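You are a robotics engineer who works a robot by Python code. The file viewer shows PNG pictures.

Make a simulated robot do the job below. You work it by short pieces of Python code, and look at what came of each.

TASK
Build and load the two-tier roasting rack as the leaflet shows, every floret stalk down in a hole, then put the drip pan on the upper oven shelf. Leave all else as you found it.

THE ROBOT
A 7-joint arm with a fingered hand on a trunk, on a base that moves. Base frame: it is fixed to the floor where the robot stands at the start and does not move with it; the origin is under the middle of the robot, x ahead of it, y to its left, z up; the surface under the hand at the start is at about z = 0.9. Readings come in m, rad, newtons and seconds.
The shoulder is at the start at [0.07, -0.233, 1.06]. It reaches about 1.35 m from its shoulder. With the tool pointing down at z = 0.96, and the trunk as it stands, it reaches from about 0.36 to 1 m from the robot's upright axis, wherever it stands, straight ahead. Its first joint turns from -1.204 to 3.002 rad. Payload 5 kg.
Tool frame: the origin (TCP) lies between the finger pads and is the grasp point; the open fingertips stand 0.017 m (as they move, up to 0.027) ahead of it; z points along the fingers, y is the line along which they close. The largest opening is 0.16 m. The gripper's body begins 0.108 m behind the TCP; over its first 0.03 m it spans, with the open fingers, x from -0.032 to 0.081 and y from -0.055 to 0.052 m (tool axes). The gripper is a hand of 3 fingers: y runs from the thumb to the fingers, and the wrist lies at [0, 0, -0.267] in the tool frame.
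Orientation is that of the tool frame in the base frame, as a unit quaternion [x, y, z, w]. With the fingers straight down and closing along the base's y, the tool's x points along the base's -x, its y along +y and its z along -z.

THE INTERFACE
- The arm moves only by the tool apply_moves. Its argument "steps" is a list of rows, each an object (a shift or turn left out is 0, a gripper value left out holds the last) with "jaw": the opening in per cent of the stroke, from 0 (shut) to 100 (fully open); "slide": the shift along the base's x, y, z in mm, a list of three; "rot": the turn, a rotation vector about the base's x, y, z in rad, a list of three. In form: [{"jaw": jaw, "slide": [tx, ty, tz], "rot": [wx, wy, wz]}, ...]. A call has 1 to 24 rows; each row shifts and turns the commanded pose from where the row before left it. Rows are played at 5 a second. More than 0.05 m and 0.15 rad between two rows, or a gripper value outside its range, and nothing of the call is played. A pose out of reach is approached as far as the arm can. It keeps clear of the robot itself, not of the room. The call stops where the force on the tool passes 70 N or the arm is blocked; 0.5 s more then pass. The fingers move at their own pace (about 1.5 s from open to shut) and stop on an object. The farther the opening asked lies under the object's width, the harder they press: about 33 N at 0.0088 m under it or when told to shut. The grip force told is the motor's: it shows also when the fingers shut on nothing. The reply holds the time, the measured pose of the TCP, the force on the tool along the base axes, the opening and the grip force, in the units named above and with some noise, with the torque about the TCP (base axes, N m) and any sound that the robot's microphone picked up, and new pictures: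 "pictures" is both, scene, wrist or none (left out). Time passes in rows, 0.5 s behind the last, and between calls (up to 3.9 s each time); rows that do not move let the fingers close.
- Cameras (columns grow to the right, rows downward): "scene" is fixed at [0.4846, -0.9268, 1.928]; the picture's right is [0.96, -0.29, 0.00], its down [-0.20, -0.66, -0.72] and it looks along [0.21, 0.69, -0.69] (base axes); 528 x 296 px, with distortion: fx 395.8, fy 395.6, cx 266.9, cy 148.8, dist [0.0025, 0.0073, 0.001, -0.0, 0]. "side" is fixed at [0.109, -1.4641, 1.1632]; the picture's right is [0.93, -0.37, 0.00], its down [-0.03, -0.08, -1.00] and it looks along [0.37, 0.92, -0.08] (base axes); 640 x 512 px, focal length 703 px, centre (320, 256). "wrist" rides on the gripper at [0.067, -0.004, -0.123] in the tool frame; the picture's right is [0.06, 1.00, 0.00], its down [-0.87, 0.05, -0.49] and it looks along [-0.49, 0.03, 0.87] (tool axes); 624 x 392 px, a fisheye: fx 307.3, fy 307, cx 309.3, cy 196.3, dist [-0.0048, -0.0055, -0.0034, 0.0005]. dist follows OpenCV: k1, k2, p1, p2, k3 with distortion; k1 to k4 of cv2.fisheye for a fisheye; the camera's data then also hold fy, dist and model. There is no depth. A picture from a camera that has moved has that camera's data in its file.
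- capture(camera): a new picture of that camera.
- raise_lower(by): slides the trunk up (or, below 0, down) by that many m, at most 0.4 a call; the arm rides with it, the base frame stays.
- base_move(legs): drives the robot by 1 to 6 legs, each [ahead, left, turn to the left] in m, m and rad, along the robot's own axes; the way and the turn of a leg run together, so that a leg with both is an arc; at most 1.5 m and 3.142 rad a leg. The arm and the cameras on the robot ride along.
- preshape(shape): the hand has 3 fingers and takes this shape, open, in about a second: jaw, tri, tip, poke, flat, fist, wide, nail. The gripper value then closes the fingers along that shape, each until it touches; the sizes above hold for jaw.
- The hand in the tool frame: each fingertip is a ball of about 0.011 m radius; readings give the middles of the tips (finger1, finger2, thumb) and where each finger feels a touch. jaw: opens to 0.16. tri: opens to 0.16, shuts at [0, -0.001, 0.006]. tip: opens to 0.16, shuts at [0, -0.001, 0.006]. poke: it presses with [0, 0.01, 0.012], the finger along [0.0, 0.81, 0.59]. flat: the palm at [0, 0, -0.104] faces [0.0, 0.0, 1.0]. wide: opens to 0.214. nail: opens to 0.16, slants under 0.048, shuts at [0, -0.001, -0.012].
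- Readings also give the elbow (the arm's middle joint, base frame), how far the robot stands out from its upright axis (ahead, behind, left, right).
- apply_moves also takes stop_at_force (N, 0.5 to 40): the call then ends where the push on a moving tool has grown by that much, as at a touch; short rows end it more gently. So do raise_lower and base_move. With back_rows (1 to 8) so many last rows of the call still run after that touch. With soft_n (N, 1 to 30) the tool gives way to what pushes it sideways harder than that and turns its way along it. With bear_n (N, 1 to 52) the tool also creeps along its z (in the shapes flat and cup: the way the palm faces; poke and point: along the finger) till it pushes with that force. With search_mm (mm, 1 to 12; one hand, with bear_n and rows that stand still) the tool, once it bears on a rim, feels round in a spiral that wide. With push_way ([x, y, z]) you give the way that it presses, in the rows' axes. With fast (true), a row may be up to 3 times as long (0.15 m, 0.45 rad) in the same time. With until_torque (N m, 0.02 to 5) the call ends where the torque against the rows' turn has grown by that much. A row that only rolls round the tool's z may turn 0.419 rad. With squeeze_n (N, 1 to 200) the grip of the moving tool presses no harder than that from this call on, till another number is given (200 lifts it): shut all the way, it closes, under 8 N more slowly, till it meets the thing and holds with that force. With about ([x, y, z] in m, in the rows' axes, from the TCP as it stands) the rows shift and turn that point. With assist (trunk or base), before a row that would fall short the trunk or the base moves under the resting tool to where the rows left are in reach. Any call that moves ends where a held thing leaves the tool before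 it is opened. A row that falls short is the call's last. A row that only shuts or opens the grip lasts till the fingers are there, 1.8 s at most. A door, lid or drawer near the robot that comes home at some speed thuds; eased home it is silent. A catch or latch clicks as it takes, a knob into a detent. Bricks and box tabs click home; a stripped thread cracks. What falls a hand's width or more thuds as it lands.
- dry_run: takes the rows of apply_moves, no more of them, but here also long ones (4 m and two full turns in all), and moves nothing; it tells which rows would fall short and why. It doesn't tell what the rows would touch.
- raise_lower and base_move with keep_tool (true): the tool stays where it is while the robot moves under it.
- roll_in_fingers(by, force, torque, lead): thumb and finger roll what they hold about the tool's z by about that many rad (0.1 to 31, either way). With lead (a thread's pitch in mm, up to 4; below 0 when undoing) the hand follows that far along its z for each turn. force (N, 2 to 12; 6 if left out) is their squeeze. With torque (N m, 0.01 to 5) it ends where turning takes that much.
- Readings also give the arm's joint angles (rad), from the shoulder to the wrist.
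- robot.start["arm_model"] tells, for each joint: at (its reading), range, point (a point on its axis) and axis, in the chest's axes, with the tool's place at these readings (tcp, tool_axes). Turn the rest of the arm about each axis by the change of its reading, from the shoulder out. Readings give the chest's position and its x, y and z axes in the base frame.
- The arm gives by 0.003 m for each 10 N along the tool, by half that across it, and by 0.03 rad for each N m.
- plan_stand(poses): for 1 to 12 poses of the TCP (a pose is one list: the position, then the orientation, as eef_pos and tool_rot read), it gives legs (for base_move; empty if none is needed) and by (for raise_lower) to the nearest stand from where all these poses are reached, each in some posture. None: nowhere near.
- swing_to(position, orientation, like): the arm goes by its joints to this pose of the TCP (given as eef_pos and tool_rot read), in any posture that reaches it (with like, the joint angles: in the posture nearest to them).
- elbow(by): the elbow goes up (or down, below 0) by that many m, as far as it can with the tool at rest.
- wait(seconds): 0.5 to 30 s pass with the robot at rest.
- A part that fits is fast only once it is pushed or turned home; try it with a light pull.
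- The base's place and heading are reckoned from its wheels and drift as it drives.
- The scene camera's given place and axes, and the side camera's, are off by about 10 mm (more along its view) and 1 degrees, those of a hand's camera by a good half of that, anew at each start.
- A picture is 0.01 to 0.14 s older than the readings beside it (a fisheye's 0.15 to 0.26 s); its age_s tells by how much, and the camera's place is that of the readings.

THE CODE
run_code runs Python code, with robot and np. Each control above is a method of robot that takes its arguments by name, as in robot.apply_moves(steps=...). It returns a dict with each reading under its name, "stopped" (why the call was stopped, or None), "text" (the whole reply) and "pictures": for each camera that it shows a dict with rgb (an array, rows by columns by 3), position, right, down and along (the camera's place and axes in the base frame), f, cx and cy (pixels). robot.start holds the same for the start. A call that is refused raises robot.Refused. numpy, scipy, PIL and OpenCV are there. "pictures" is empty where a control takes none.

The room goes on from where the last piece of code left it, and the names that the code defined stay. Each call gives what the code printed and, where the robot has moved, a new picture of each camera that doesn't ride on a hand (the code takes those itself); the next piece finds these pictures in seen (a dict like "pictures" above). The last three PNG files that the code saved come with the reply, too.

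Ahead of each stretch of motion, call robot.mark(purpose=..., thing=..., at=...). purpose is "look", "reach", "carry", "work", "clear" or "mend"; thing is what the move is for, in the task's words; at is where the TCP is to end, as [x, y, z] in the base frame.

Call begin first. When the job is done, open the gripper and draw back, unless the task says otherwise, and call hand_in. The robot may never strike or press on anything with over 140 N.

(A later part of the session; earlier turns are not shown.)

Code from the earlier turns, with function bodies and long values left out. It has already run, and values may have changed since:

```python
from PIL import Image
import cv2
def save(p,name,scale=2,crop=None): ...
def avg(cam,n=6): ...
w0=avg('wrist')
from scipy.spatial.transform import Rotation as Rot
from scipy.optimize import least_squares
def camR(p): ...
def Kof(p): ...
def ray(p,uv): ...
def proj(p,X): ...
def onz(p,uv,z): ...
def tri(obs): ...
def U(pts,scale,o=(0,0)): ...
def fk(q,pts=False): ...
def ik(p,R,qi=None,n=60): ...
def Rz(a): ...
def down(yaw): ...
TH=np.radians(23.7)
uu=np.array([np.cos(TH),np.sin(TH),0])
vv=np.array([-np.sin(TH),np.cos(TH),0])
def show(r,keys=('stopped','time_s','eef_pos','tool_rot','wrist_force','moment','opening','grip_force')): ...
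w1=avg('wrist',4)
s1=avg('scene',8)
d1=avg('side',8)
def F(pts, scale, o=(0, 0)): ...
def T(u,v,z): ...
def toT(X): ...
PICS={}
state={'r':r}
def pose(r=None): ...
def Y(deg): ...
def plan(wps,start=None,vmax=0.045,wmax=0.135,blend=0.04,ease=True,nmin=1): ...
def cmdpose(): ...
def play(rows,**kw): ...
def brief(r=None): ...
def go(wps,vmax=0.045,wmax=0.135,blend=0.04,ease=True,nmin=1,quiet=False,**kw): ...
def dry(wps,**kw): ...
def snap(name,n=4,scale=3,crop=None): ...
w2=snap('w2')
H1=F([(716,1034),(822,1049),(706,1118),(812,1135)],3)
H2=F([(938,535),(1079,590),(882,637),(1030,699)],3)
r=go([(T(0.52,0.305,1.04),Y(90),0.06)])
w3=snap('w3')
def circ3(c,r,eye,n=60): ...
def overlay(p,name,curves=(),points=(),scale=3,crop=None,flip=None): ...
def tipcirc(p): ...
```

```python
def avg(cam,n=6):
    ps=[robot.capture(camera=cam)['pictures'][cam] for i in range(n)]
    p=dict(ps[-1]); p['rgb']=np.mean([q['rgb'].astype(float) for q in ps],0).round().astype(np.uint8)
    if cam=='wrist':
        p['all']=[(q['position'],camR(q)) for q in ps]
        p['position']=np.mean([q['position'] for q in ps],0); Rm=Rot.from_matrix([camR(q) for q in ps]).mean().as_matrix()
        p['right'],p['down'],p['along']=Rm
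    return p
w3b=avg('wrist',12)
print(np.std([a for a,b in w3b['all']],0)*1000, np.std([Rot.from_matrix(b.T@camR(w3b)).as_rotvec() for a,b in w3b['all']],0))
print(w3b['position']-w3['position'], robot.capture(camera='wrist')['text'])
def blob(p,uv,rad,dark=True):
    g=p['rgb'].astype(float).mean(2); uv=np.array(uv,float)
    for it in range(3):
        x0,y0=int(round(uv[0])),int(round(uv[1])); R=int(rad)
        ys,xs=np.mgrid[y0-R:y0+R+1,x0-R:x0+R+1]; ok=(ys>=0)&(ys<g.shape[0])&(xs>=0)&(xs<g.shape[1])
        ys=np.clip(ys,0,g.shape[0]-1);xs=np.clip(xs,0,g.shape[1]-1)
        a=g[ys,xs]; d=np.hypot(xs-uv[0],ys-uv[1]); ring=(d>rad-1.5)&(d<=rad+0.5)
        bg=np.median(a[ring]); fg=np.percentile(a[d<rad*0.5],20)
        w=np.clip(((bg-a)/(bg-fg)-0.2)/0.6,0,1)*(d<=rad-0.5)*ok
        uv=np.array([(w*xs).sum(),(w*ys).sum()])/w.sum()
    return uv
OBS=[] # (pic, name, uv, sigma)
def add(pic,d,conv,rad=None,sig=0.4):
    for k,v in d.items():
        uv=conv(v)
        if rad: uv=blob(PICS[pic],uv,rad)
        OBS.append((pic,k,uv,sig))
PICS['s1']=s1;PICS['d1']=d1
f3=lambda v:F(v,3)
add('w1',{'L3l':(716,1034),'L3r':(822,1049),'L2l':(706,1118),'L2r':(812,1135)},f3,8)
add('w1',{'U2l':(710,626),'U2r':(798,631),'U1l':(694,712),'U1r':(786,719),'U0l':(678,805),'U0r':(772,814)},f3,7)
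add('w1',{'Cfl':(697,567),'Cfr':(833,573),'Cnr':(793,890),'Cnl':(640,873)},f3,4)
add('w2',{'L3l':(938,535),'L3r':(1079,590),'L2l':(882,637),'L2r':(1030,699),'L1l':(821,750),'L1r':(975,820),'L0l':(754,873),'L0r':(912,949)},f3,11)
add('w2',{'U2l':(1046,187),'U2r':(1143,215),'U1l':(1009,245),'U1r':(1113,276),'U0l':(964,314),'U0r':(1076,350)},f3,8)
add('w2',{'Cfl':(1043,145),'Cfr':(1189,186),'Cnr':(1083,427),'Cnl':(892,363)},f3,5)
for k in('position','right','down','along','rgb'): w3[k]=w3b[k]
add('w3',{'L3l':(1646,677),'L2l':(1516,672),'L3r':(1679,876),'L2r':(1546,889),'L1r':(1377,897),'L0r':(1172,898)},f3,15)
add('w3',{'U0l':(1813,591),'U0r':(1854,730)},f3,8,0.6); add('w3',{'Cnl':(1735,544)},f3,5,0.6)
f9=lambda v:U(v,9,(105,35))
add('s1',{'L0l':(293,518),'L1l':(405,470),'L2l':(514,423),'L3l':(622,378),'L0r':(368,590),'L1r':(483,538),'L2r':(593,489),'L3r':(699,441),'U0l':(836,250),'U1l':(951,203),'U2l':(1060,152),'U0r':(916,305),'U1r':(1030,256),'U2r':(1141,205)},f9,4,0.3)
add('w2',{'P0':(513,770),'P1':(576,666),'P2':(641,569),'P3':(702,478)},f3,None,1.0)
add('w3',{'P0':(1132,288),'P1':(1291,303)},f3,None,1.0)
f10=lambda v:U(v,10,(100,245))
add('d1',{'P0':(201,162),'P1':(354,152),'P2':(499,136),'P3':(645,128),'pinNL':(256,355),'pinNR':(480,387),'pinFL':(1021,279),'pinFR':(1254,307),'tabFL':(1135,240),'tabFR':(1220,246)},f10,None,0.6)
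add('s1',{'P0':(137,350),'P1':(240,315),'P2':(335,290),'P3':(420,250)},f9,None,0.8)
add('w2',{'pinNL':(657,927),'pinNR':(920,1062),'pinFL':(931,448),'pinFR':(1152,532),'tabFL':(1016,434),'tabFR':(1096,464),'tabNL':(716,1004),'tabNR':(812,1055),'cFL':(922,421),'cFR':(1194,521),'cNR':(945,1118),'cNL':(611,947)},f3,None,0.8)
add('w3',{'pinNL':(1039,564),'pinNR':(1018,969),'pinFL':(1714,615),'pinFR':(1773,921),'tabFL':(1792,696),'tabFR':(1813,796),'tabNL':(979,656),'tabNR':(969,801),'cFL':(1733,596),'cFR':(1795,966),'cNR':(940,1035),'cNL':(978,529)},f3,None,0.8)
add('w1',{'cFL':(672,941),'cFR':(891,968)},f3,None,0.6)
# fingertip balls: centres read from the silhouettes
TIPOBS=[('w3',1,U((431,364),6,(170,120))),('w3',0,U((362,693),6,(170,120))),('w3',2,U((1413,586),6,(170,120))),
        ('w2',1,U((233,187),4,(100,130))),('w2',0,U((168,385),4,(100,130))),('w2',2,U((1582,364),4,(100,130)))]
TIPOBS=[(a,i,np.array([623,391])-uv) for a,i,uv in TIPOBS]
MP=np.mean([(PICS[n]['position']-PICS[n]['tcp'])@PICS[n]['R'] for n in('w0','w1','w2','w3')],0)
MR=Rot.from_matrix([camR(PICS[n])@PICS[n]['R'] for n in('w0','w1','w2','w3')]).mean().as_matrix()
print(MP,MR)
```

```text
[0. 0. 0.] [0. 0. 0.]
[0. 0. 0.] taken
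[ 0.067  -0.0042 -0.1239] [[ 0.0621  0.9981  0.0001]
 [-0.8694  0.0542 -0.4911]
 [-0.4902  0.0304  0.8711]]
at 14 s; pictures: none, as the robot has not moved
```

```python
CAL={'wrist':np.zeros(6),'scene':np.zeros(6),'side':np.zeros(6)}
def kind(p): return {'fisheye':'wrist','radial':'scene'}.get(p.get('model'),'side')
def cc(p,d=None,extra=None):
    """calibrated copy of a picture's camera"""
    if p.get('cal'): return p
    d=CAL[kind(p)] if d is None else d
    if extra is not None: d=d+extra
    R=camR(p); u_,s_,vt=np.linalg.svd(R); R=u_@vt
    q=dict(p); q['position']=p['position']+d[:3]@R; R2=Rot.from_rotvec(d[3:]).as_matrix()@R
    q['right'],q['down'],q['along']=R2; q['cal']=True
    if kind(p)=='wrist':
        Rt=R.T@MR; q['R']=Rt; q['tcp']=p['position']-Rt@MP
    return q
def BA(verbose=True,psig=(0.0004,0.001)):
    names=sorted({o[1] for o in OBS if sum(1 for b in OBS if b[1]==o[1])>1}); ob=[o for o in OBS if o[1] in names]
    X0=np.array([tri([(cc(PICS[o[0]]),o[2]) for o in ob if o[1]==n])[0] for n in names])
    pn=sorted({o[0] for o in ob}|{t[0] for t in TIPOBS}); wn=[n for n in pn if kind(PICS[n])=='wrist']
    grp={n:(np.array([names.index(o[1]) for o in ob if o[0]==n],int),np.array([o[2] for o in ob if o[0]==n]).reshape(-1,2),np.array([o[3] for o in ob if o[0]==n])) for n in pn}
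    def un(x): return {'wrist':x[:6],'scene':x[6:12],'side':x[12:18]},dict(zip(wn,x[18:18+6*len(wn)].reshape(-1,6))),x[18+6*len(wn):].reshape(-1,3)
    def res(x,det=False):
        c,ex,X=un(x); out=[];D={}
        for n in pn:
            p=PICS[n]; q=cc(p,c[kind(p)],ex.get(n)); i,uv,sg=grp[n]
            if len(i):
                e=proj(q,X[i])-uv; D[n]=dict(zip([names[k] for k in i],e.round(1).tolist())); out.append((e/sg[:,None]).ravel())
        for n,i,uv in TIPOBS:
            p=PICS[n];q=cc(p,c['wrist']); e=proj(q,q['tcp']+q['R']@np.array(p['tips'][i]))[0]-uv; D[(n,i)]=e.round(1); out.append(e/1.2)
        out+=[c['wrist']/np.r_[[0.005]*3,[0.01]*3],c['scene']/np.r_[0.012,0.012,0.02,[0.02]*3],c['side']/np.r_[0.012,0.012,0.02,[0.02]*3]]
        out+=[e/np.r_[[psig[0]]*3,[psig[1]]*3] for e in ex.values()]
        return D if det else np.concatenate(out)
    x0=np.r_[CAL['wrist'],CAL['scene'],CAL['side'],np.zeros(6*len(wn)),X0.ravel()]
    s=least_squares(res,x0,x_scale=0.001,loss='soft_l1',f_scale=2,max_nfev=30)
    c,ex,X=un(s.x); CAL.update(c); sd=np.sqrt(np.diag(np.linalg.inv(s.jac.T@s.jac)))
    print(c,'sd',sd[:6],'cost',s.cost,len(s.fun)); print({k:(v*1000).round(1) for k,v in ex.items()})
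    if verbose:
        for k,v in res(s.x,True).items(): print(k,v)
    return dict(zip(names,X))
PT=BA()
for k,v in PT.items(): print(k,toT(v))
```

```text
{'wrist': array([ 0.0021,  0.0023,  0.0014,  0.0042, -0.0047,  0.0026]), 'scene': array([ 0.0003,  0.0018,  0.0021,  0.0042, -0.0116, -0.0151]), 'side': array([-0.0048, -0.    ,  0.0137,  0.0022, -0.0024, -0.0084])} sd [0.0007 0.0005 0.0007 0.0025 0.0035 0.0025] cost 30.893425306702138 250
{'w1': array([ 0.4,  0.2,  0. ,  0.7, -1.6, -0.6]), 'w2': array([-0.7, -0.2, -0. , -0.7,  1.8, -0.2]), 'w3': array([ 0.2,  0.2,  0.1,  0.3, -0.2,  0.3])}
d1 {'P0': [0.3, -0.1], 'P1': [0.1, -0.3], 'P2': [0.2, 0.3], 'P3': [-0.1, 0.1], 'pinNL': [0.1, 0.1], 'pinNR': [-0.3, -0.0], 'pinFL': [-0.1, 0.1], 'pinFR': [-0.2, 0.2], 'tabFL': [0.3, -0.4], 'tabFR': [-0.3, -0.1]}
s1 {'L0l': [-0.0, 0.0], 'L1l': [0.1, -0.0], 'L2l': [0.1, 0.2], 'L3l': [-0.0, 0.3], 'L0r': [0.1, -0.2], 'L1r': [-0.0, -0.0], 'L2r': [-0.0, -0.0], 'L3r': [-0.1, 0.2], 'U0l': [0.1, 0.1], 'U1l': [-0.0, -0.2], 'U2l': [0.0, 0.2], 'U0r': [-0.1, 0.1], 'U1r': [0.1, -0.3], 'U2r': [0.0, -0.1], 'P0': [0.8, 0.1], 'P1': [-0.2, -0.2], 'P2': [-0.6, -1.3], 'P3': [0.1, -0.9]}
w1 {'L3l': [0.1, -0.0], 'L3r': [0.2, 0.1], 'L2l': [-0.0, -0.0], 'L2r': [0.1, 0.1], 'U2l': [0.1, -0.0], 'U2r': [-0.1, -0.0], 'U1l': [-0.1, 0.1], 'U1r': [0.1, 0.0], 'U0l': [-0.0, -0.1], 'U0r': [0.3, 0.1], 'Cfl': [0.1, 0.0], 'Cfr': [0.0, 0.0], 'Cnr': [0.0, 0.0], 'Cnl': [0.1, 0.0], 'cFL': [-1.1, -0.1], 'cFR': [0.6, 0.2]}
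w2 {'L3l': [-0.2, -0.0], 'L3r': [0.1, -0.1], 'L2l': [-0.2, -0.1], 'L2r': [0.0, -0.1], 'L1l': [0.0, -0.0], 'L1r': [-0.1, 0.1], 'L0l': [-0.0, 0.0], 'L0r': [-0.2, 0.3], 'U2l': [-0.0, 0.1], 'U2r': [0.1, -0.0], 'U1l': [0.1, -0.2], 'U1r': [-0.0, -0.3], 'U0l': [0.1, 0.0], 'U0r': [0.0, -0.0], 'Cfl': [-0.0, -0.0], 'Cfr': [-0.0, -0.0], 'Cnr': [-0.0, -0.0], 'Cnl': [-0.2, -0.1], 'P0': [0.9, -0.1], 'P1': [0.5, 0.4], 'P2': [-0.1, -0.2], 'P3': [-0.2, -0.1], 'pinNL': [-0.3, -0.1], 'pinNR': [-0.1, 0.4], 'pinFL': [-0.1, -0.1], 'pinFR': [-0.1, -0.1], 'tabFL': [-0.9, 0.1], 'tabFR': [0.5, 0.9], 'tabNL': [0.2, -0.2], 'tabNR': [0.2, -0.2], 'cFL': [-0.7, 0.9], 'cFR': [-0.1, -0.4], 'cNR': [0.4, -0.2], 'cNL': [0.3, -0.4]}
w3 {'L3l': [-0.0, 0.1], 'L2l': [-0.0, 0.2], 'L3r': [-0.2, -0.1], 'L2r': [-0.1, -0.0], 'L1r': [0.1, 0.1], 'L0r': [0.3, 0.1], 'U0l': [-0.2, 0.0], 'U0r': [-0.3, -0.3], 'Cnl': [0.1, 0.1], 'P0': [0.1, -0.3], 'P1': [0.2, -0.7], 'pinNL': [0.1, 0.3], 'pinNR': [0.1, -0.1], 'pinFL': [-0.1, 0.2], 'pinFR': [-0.3, 0.0], 'tabFL': [0.9, 0.5], 'tabFR': [0.2, -0.8], 'tabNL': [-0.2, -0.1], 'tabNR': [-0.1, -0.1], 'cFL': [1.3, 1.1], 'cFR': [-0.2, -0.3], 'cNR': [-0.2, -0.2], 'cNL': [-0.4, -0.1]}
('w3', 1) [ 1.8 -1.3]
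('w3', 0) [ 0.8 -1.4]
('w3', 2) [-1.   1.8]
('w2', 1) [-1.4 -0.3]
('w2', 0) [-0.1 -0.8]
('w2', 2) [-0.2  1.5]
Cfl [1.1218 0.428  0.9102]
Cfr [1.1247 0.3142 0.9061]
Cnl [0.8663 0.4298 0.905 ]
Cnr [0.8662 0.3139 0.9057]
L0l [0.5777 0.3556 0.9259]
L0r [0.577  0.2839 0.9259]
L1l [0.637  0.3541 0.9273]
L1r [0.6365 0.2829 0.9257]
L2l [0.6969 0.3531 0.9262]
L2r [0.6959 0.2818 0.9257]
L3l [0.7567 0.3522 0.9258]
L3r [0.7557 0.2808 0.9255]
P0 [0.562  0.4438 0.984 ]
P1 [0.611  0.4438 0.9839]
P2 [0.659  0.4417 0.9839]
P3 [0.7089 0.4423 0.9832]
U0l [0.9207 0.4078 0.9054]
U0r [0.921  0.3362 0.9054]
U1l [0.9955 0.4077 0.9051]
U1r [0.996  0.336  0.9049]
U2l [1.0702 0.4077 0.9056]
U2r [1.0701 0.336  0.9053]
cFL [0.8168 0.3873 0.93  ]
cFR [0.8152 0.2405 0.9266]
cNL [0.5207 0.3961 0.9235]
cNR [0.5192 0.2454 0.932 ]
pinFL [0.7969 0.3743 0.9347]
pinFR [0.795  0.2585 0.9344]
pinNL [0.5387 0.3782 0.9346]
pinNR [0.5367 0.2628 0.9355]
tabFL [0.8119 0.3349 0.9496]
tabFR [0.8114 0.2959 0.9497]
tabNL [0.5229 0.3384 0.9535]
tabNR [0.5225 0.2972 0.9644]
at 14 s; pictures: none, as the robot has not moved
```

```python
d2=avg('side',6); save(d2,'d2.png',10,(85,165,185,305))
def TR(u,v,z): return u*uu+v*vv+np.array([0,0,z])
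def Rt(axis,deg): return Rot.from_rotvec(TR(*axis)/np.linalg.norm(axis)*np.radians(deg)).as_matrix()
def Rloc(R,x=0,y=0,z=0): return R@Rot.from_rotvec(np.radians([x,y,z])).as_matrix()
Rg=Rloc(Y(89),x=27); print(toT(Rg.T))
mid=T(0.5215,0.3195,0.9395); pg=mid-Rg[:,2]*0.006
dry([(pg+[0,0,0.035],Rg,0.035),(pg,Rg,0.03)])
Rp=Rt((0,0,1),-90)@Rg
for p_,R_ in((pg,Rg),(T(0.63,-0.135,0.95),Rp)):
    c=np.array(r['chest position']);A=np.array(r['chest axes']); print(ik(A@(p_-c),A@R_,r['joint angles']))
```

```text
[[-0.0175 -0.9998  0.    ]
 [-0.8909  0.0156 -0.454 ]
 [ 0.4539 -0.0079 -0.891 ]]
6 every row is in reach
fingertips at the last pose, as now bent (base frame): [[0.32, 0.475, 0.922], [0.309, 0.503, 0.922], [0.382, 0.517, 0.961]]
(array([ 1.8433, -0.2081, -2.1992,  2.2764, -1.2355, -0.518 ,  0.9003]), np.float64(3.3927804837614237e-16), np.float64(0.19332306178029957))
(array([ 1.9115,  0.5332, -2.443 ,  2.0841, -1.2965, -0.1155,  1.4527]), np.float64(4.0506170698538655e-16), np.float64(0.1226594069593685))
at 14 s; pictures: scene, side, d2.png
```

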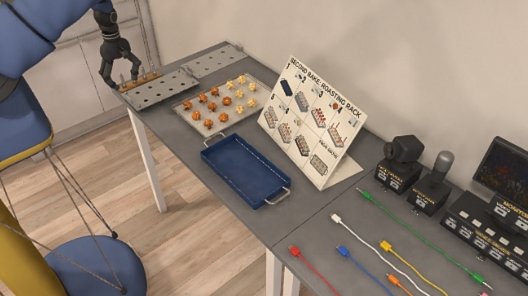

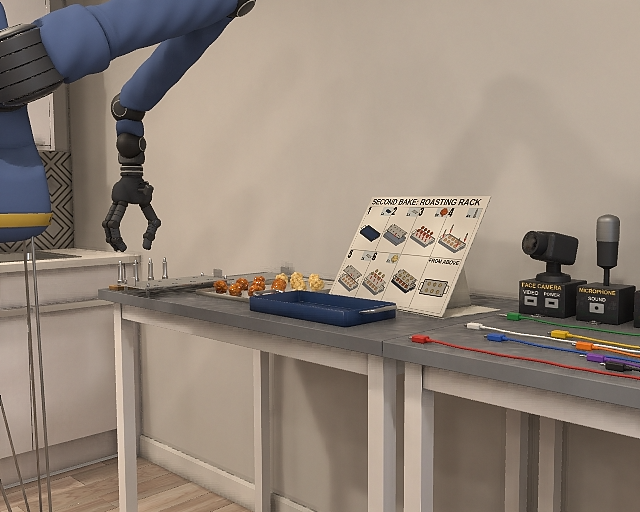

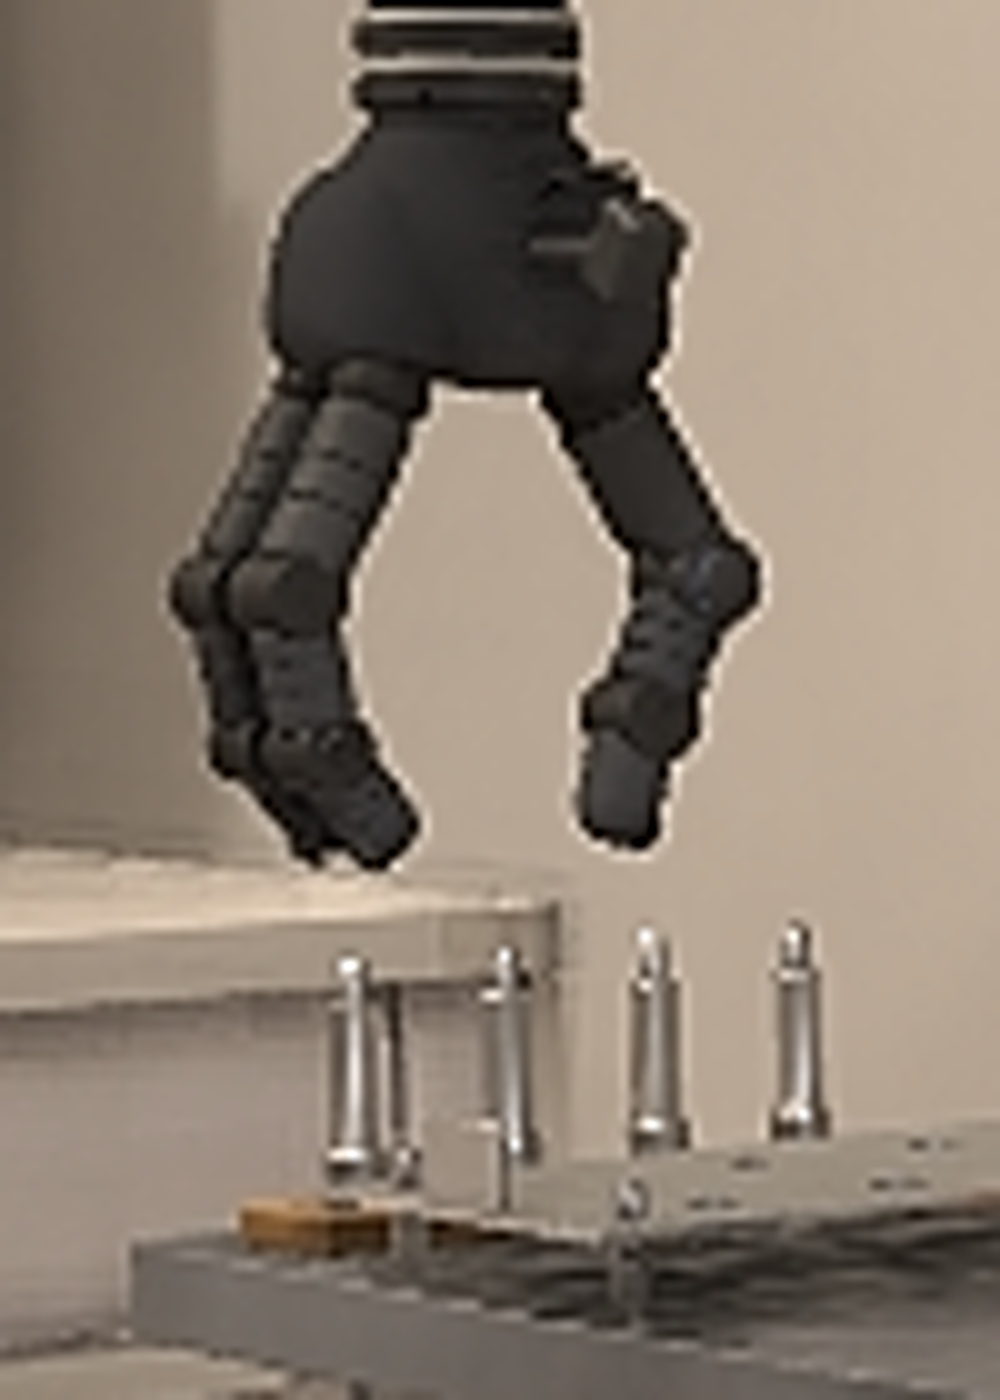

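```python
MP=np.array([0.067,-0.0042,-0.1236])
def campose():
    p=robot.capture(camera='wrist')['pictures']['wrist']; q=cc(p); return q['tcp'],q['R']
def cmdpose():
    p1,R1=pose(); p2,R2=campose()
    return (p1+p2)/2,Rot.from_matrix([R1,R2]).mean().as_matrix()
def snap(name,n=4,scale=3,crop=None,show=True):
    p=avg('wrist',n); p['tcp'],p['R']=pose(); p['tips']=state['r']['fingertips']; PICS[name]=p
    if show: save(p['rgb'][::-1,::-1],name+'.png',scale,crop)
    return cc(p)
Rg=Rloc(Y(89),x=22); mid=T(0.5215,0.3195,0.9385); pg=mid-Rg[:,2]*0.006
r=go([(pg+[0,0,0.04],Rg,0.036),(pg,Rg,0.03)],blend=0.02)
w4=snap('w4',show=False)
LC=T(0.6666,0.318,0.9262); LR=Rz(TH+np.radians(-1.0))
def rect(c,R,a,b,z=0): return c+(R@np.array([[a,b,z],[-a,b,z],[-a,-b,z],[a,-b,z],[a,b,z]]).T).T
def dense(P,n=20): return np.vstack([np.linspace(P[i],P[i+1],n) for i in range(len(P)-1)])
def circ(c,R,r,n=40): t=np.linspace(0,2*np.pi,n); return c+(R@np.array([r*np.cos(t),r*np.sin(t),0*t])).T
LH=np.array([[x,y,0] for x in(-0.09,-0.03,0.03,0.09) for y in(0.036,-0.036)]); PINS=np.array([[x,y,0] for x in(-0.129,0.129) for y in(0.058,-0.058)])
UH=np.array([[x,y,0] for x in(-0.075,0,0.075) for y in(0.036,-0.036)])
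def platecurves(c,R,H=LH):
    cs=[dense(rect(c,R,0.148,0.075))]+[circ(c+R@h,R,0.0085) for h in H]+[circ(c+R@h,R,0.004) for h in PINS]
    for s in(-1,1): cs.append(dense(rect(c+R@[s*0.146,0,0],R,0.002,0.02,0.025)))
    return cs
overlay(w4,'o4.png',platecurves(LC,LR)+[(c,1) for c in tipcirc(w4)])
```

```text
t 15.3 uvz [0.5191 0.3225 0.9475] F [-0.2, 0.2, -0.2] M [-0.01, -0.02, -0.01] open 0.0285 grip 0.1 q [1.887, -0.168, -2.192, 2.271, -1.126, -0.436, 0.801] 
    ["joints allow a turn about the tool's z of: [2.269, -3.84]"]
    err mm [-0.1  3.   3.4] deg [ 0.21 -0.09  0.27] rows 6
at 15 s; pictures: scene, side, o4.png
```

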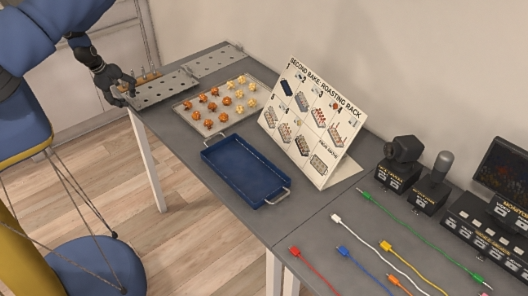

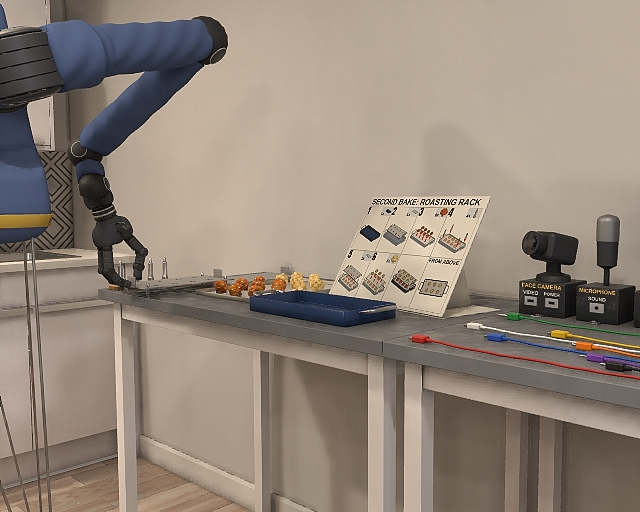

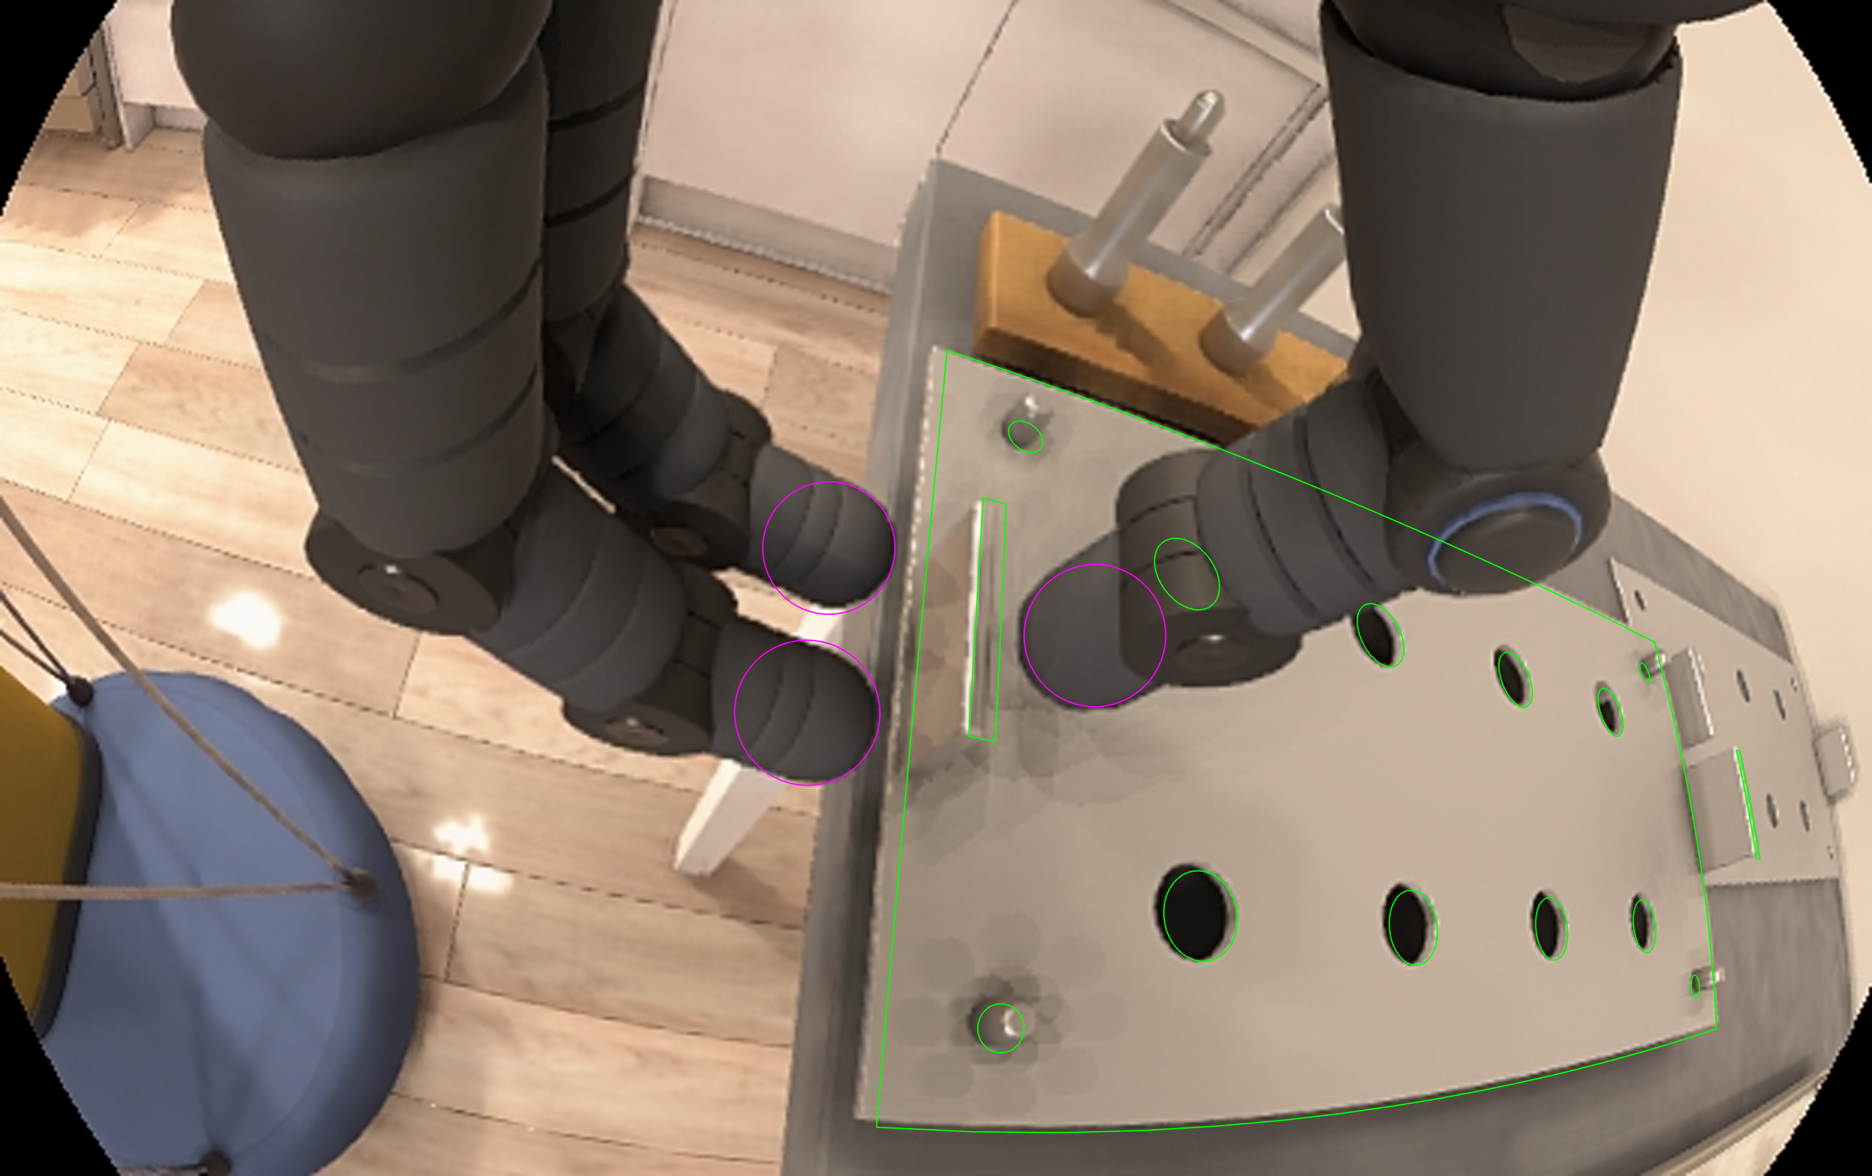

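```python
print(toT(campose()[0]),toT(pose()[0]),toT(pg))
pg2=pg+T(-0.001,0,0)
r=go([(pg2,Rg,0.018)],nmin=1)
r=play([{'jaw':0},{'jaw':0},{'jaw':0}]); state['jaw']=0; brief(); print(r['text'])
w5=snap('w5',show=False)
def platecurves(c,R,H=LH):
    cs=[dense(rect(c,R,0.150,0.075))]+[circ(c+R@h,R,0.009) for h in H]+[circ(c+R@h,R,0.004) for h in PINS]
    for s in(-1,1): cs.append(dense(rect(c+R@[s*0.1465,0,0],R,0.0015,0.02,0.025)))
    return cs
overlay(w5,'o5.png',platecurves(LC,LR)+[(c,1) for c in tipcirc(w5)])
```

```text
[0.5181 0.321  0.9462] [0.5191 0.3225 0.9475] [0.5193 0.3195 0.9441]
t 16.0 uvz [0.5199 0.3175 0.945 ] F [1.0, 0.6, 0.3] M [0.01, 0.03, 0.02] open 0.0198 grip 11.3 q [1.883, -0.166, -2.196, 2.265, -1.126, -0.428, 0.801] 
    ['touch: [-, -, [0.001, -0.005, -0.0017]]', "joints allow a turn about the tool's z of: [2.269, -3.84]"]
    err mm [ 1.6 -2.   0.9] deg [-0.32  0.26 -0.41] rows 1
t 17.6 uvz [0.5194 0.319  0.9423] F [0.0, 1.6, 1.5] M [-0.16, 0.34, 0.08] open 0.0028 grip 33.0 q [1.881, -0.157, -2.194, 2.264, -1.119, -0.419, 0.785] 
    ['mean force: [0.02, 0.17, 0.48]', 'touch: [[0.0125, 0.0069, 0.0151], [-0.0173, 0.0071, 0.0145], [-0.0005, -0.0039, 0.0008]]', "joints allow a turn about the tool's z of: [2.269, -3.84]"]
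time_s: 17.6
eef_pos: [0.3474, 0.5009, 0.9423]
tool_rot: [0.818, -0.545, 0.102, -0.151]
wrist_force: [0.0, 1.6, 1.5]
mean force: [0.02, 0.17, 0.48]
moment: [-0.16, 0.34, 0.08]
opening: 0.0028
grip_force: 33.0
shape: jaw
fingertips: [[0.0148, 0.0114, 0.0062], [-0.0146, 0.0122, 0.0058], [0.0003, -0.0126, 0.0041]]
touch: [[0.0125, 0.0069, 0.0151], [-0.0173, 0.0071, 0.0145], [-0.0005, -0.0039, 0.0008]]
joint angles: [1.881, -0.157, -2.194, 2.264, -1.119, -0.419, 0.785]
elbow: [0.523, 0.3477, 1.5659]
joints allow a turn about the tool's z of: [2.269, -3.84]
trunk travel left (down, up): [-0.81, 0.13]
robot x, y, heading: [-0.0705, 0.2112, 0.408]
stands out: [0.705, 0.28, 0.28, 0.314]
chest position: [-0.0665, 0.2126, 1.4178]
chest axes: [[0.9169, 0.3991, -0.0043], [-0.3991, 0.9169, 0.0009], [0.0043, 0.0008, 1.0]]
at 18 s; pictures: scene, side, o5.png
```

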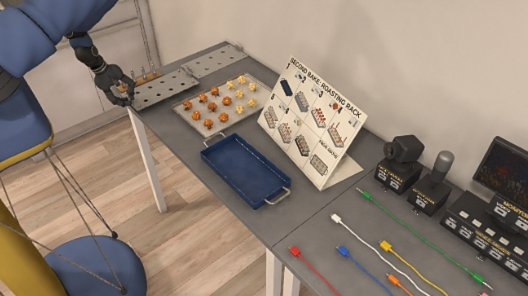

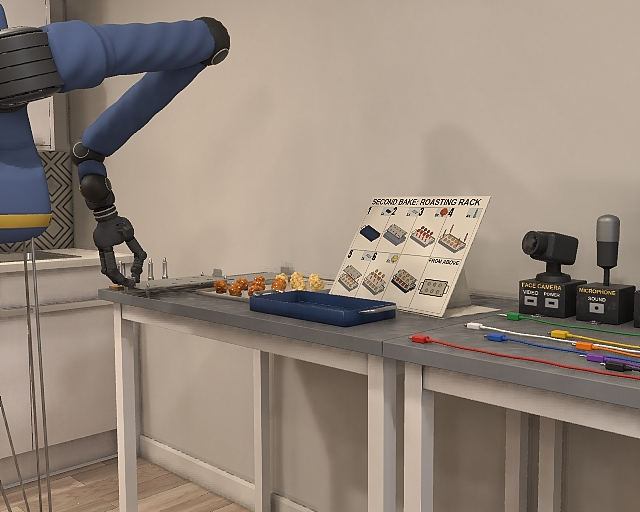

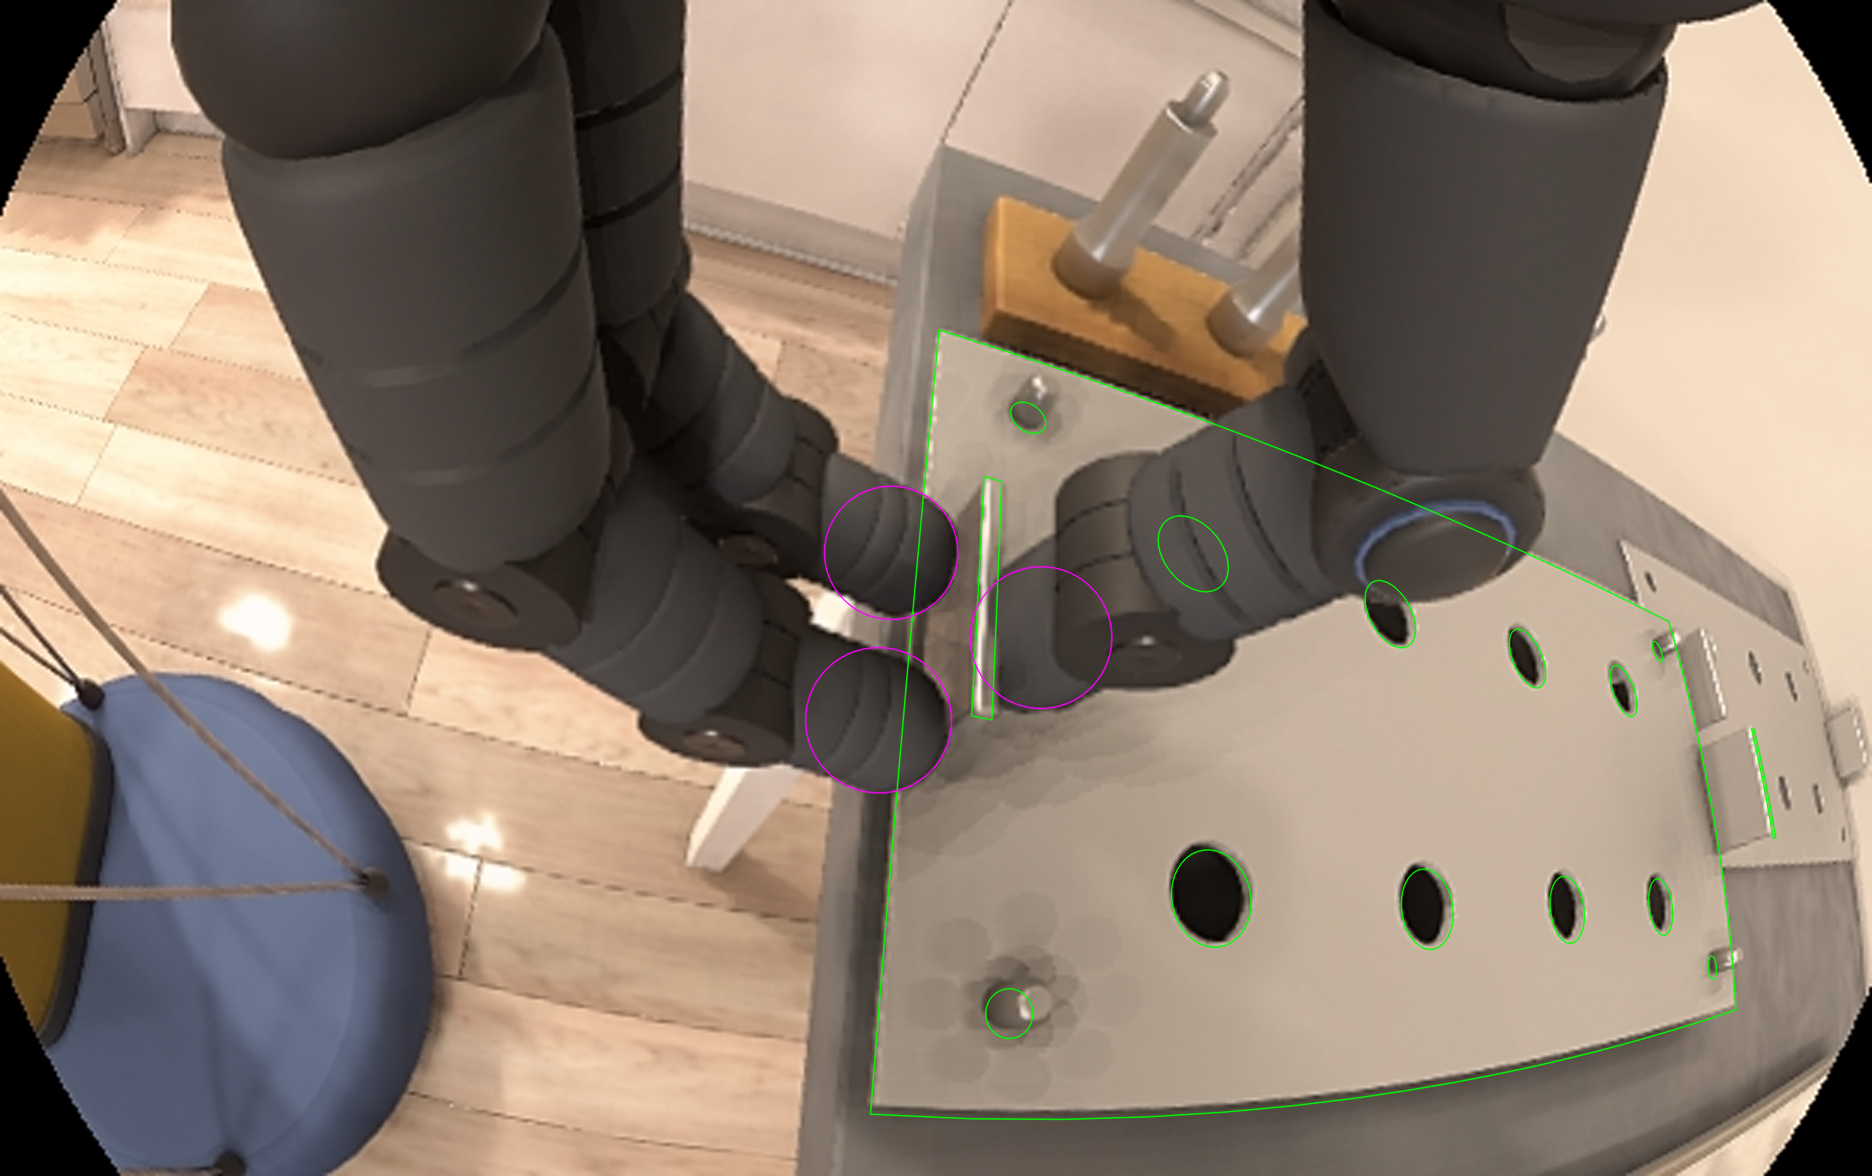

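```python
robot.mark(purpose='carry',thing='lower rack plate into the drip pan',at=list(T(0.63,-0.13,0.96)))
p5,R5=w5['tcp'],w5['R']
LinT=((LC-p5)@R5,R5.T@LR)
r=go([(p5+[0,0,0.045],R5)],vmax=0.012)
w6=snap('w6',show=False)
def held(w,LinT): return w['tcp']+w['R']@LinT[0],w['R']@LinT[1]
overlay(w6,'o6.png',platecurves(*held(w6,LinT)))
save(avg('side',3),'d3.png',8,(85,230,265,315))
```

```text
t 19.2 uvz [0.518  0.3176 0.9891] F [0.9, 0.1, -3.6] M [-0.23, 0.5, 0.04] open 0.0031 grip 32.7 q [1.95, -0.131, -2.128, 2.313, -1.147, -0.363, 0.812] 
    ['touch: [[0.0138, 0.008, 0.0157], [-0.0157, 0.0083, 0.0152], [0.0003, -0.004, 0.0011]]', "joints allow a turn about the tool's z of: [2.094, -3.84]"]
    err mm [-0.9 -1.4  0.5] deg [ 0.51 -0.45 -0.03] rows 6
at 19 s; pictures: scene, side, o6.png, d3.png
```

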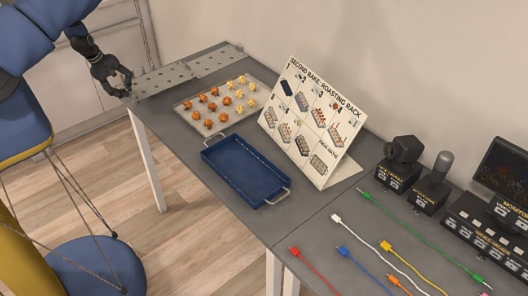

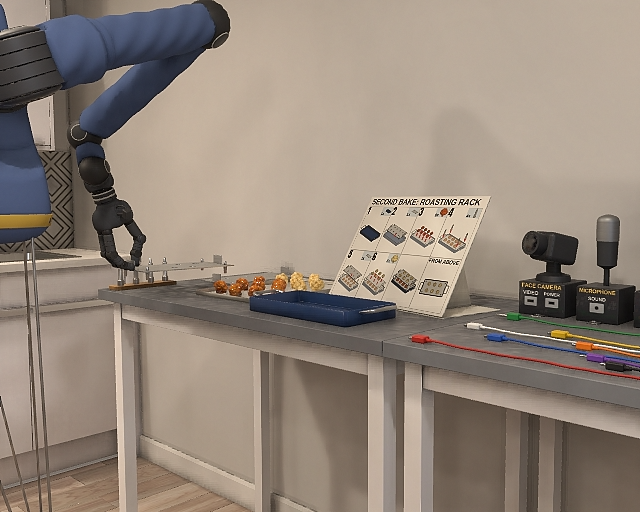

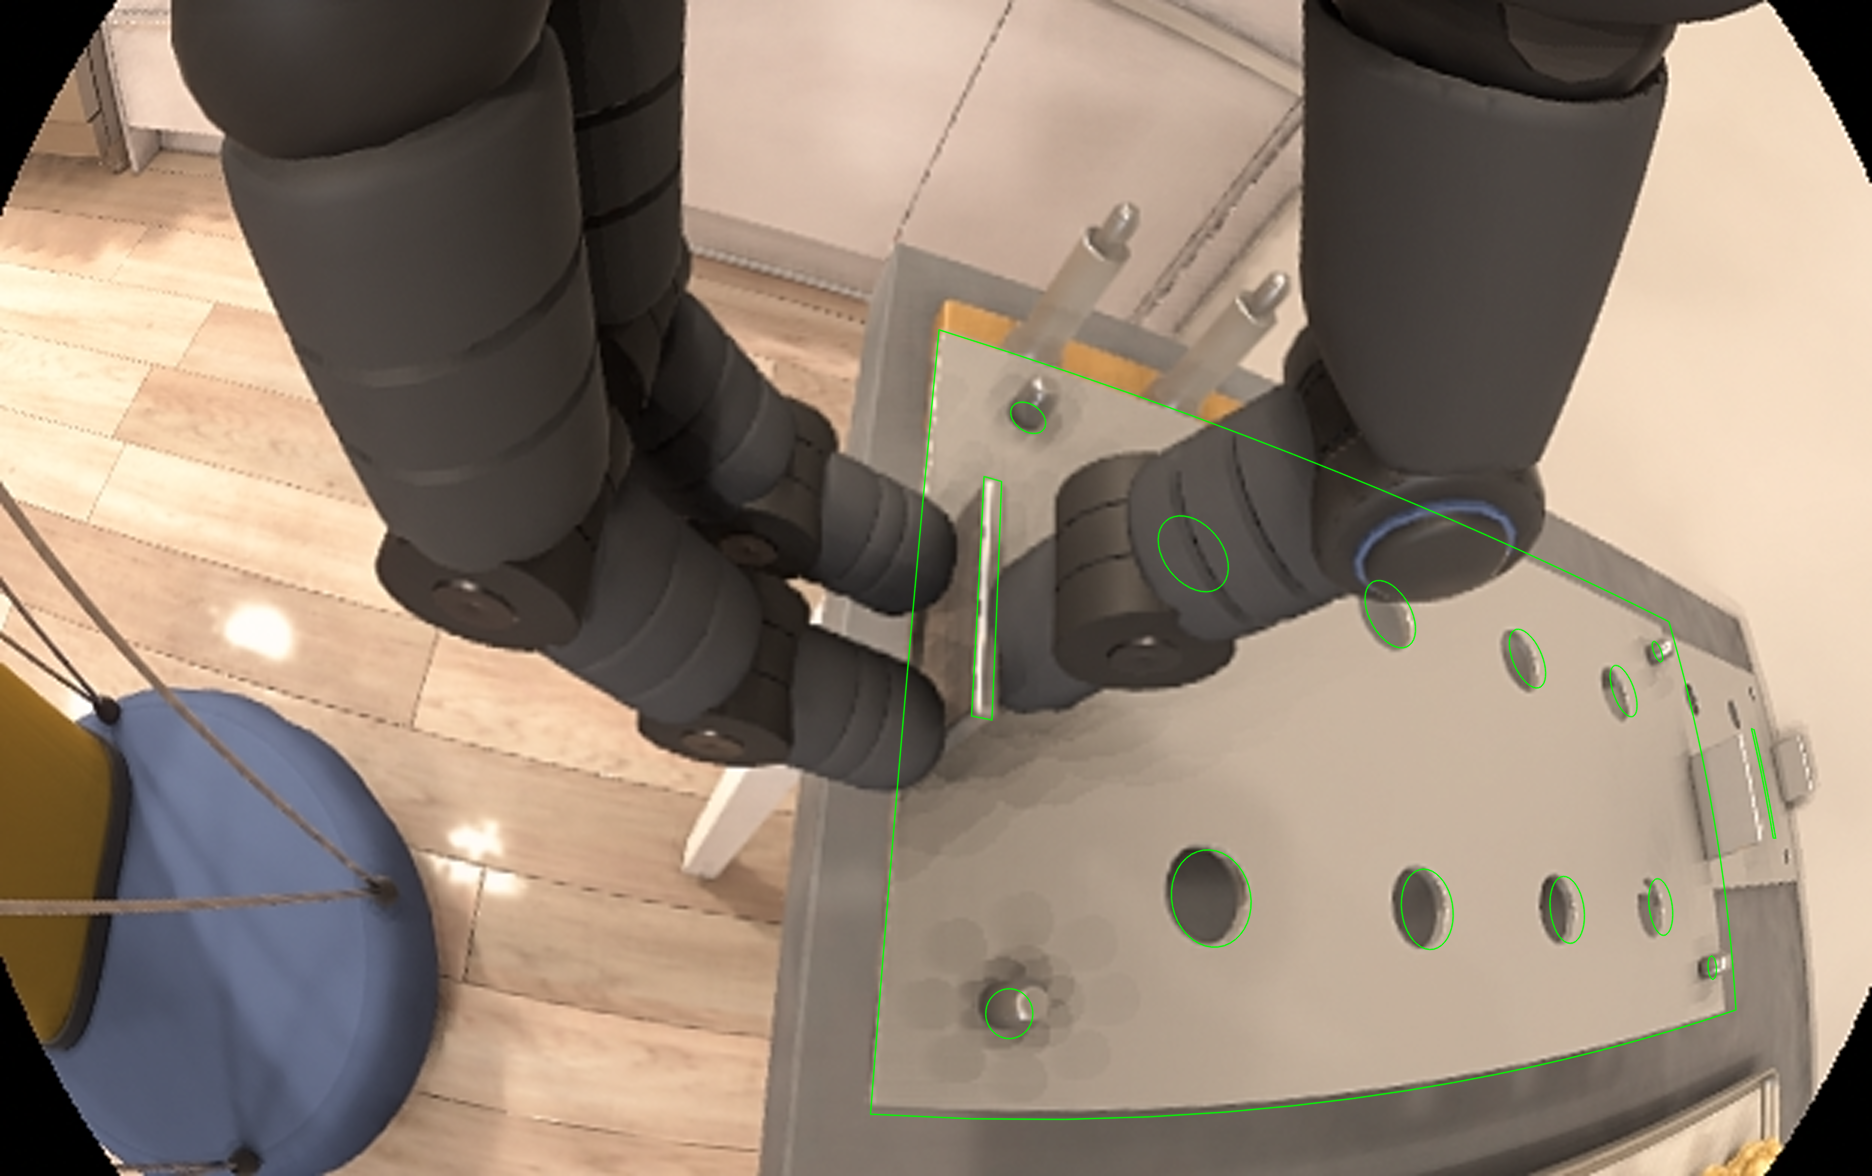

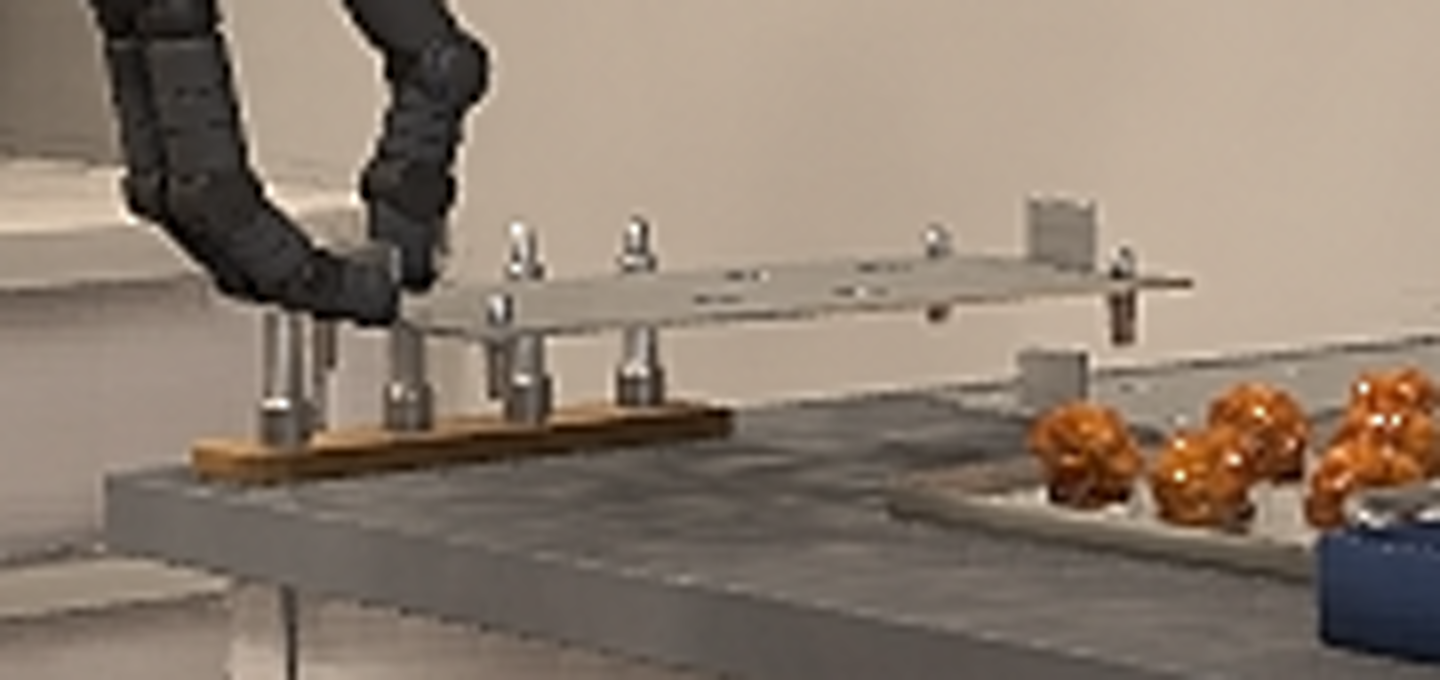

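```python
S1=cc(s1);D1=cc(d1)
pc={'FL':[(S1,f9((1176,882))),(D1,U((878,483),4,(80,170))),(cc(w1),f3((1415,1097))),(cc(w2),f3((1757,911)))],
    'FR':[(S1,f9((1673,1300))),(D1,U((1264,514),4,(80,170))),(cc(w1),f3((1714,1040)))],
    'NR':[(S1,f9((1349,1523))),(D1,U((1057,563),4,(80,170)))],
    'NL':[(S1,f9((858,1052))),(D1,U((681,507),4,(80,170)))]}
for k,o in pc.items():
    X,e=tri(o);print(k,toT(X),e)
PC=T(0.631,-0.279,0.937); PR=Rz(TH-np.pi/2+np.radians(-1))
def pancurves(c,R,a=0.157,b=0.082): return [dense(rect(c,R,a,b)),(dense(rect(c,R,a,b,-0.035)),2)]
overlay(S1,'o1.png',pancurves(PC,PR),scale=9,crop=(190,120,305,220))
overlay(cc(w0),'o2.png',pancurves(PC,PR),scale=3,crop=(40,220,624,392))
overlay(D1,'o3.png',pancurves(PC,PR),scale=9,crop=(235,280,410,335))
```

```text
FL [ 0.7208 -0.1313  0.9326] [array([-0.7,  0.1]), array([ 0.2, -0.3]), array([-0.7,  1.4]), array([ 0.7, -0.8])]
FR [ 0.7118 -0.4391  0.939 ] [array([-0.5, -0.7]), array([0.1, 1.7]), array([-1. ,  0.3])]
NR [ 0.5548 -0.4351  0.9342] [array([-1.1, -0.2]), array([1.8, 0.3])]
NL [ 0.5651 -0.1275  0.9332] [array([-0.1, -0. ]), array([0.2, 0. ])]
at 19 s; pictures: o1.png, o2.png, o3.png
```

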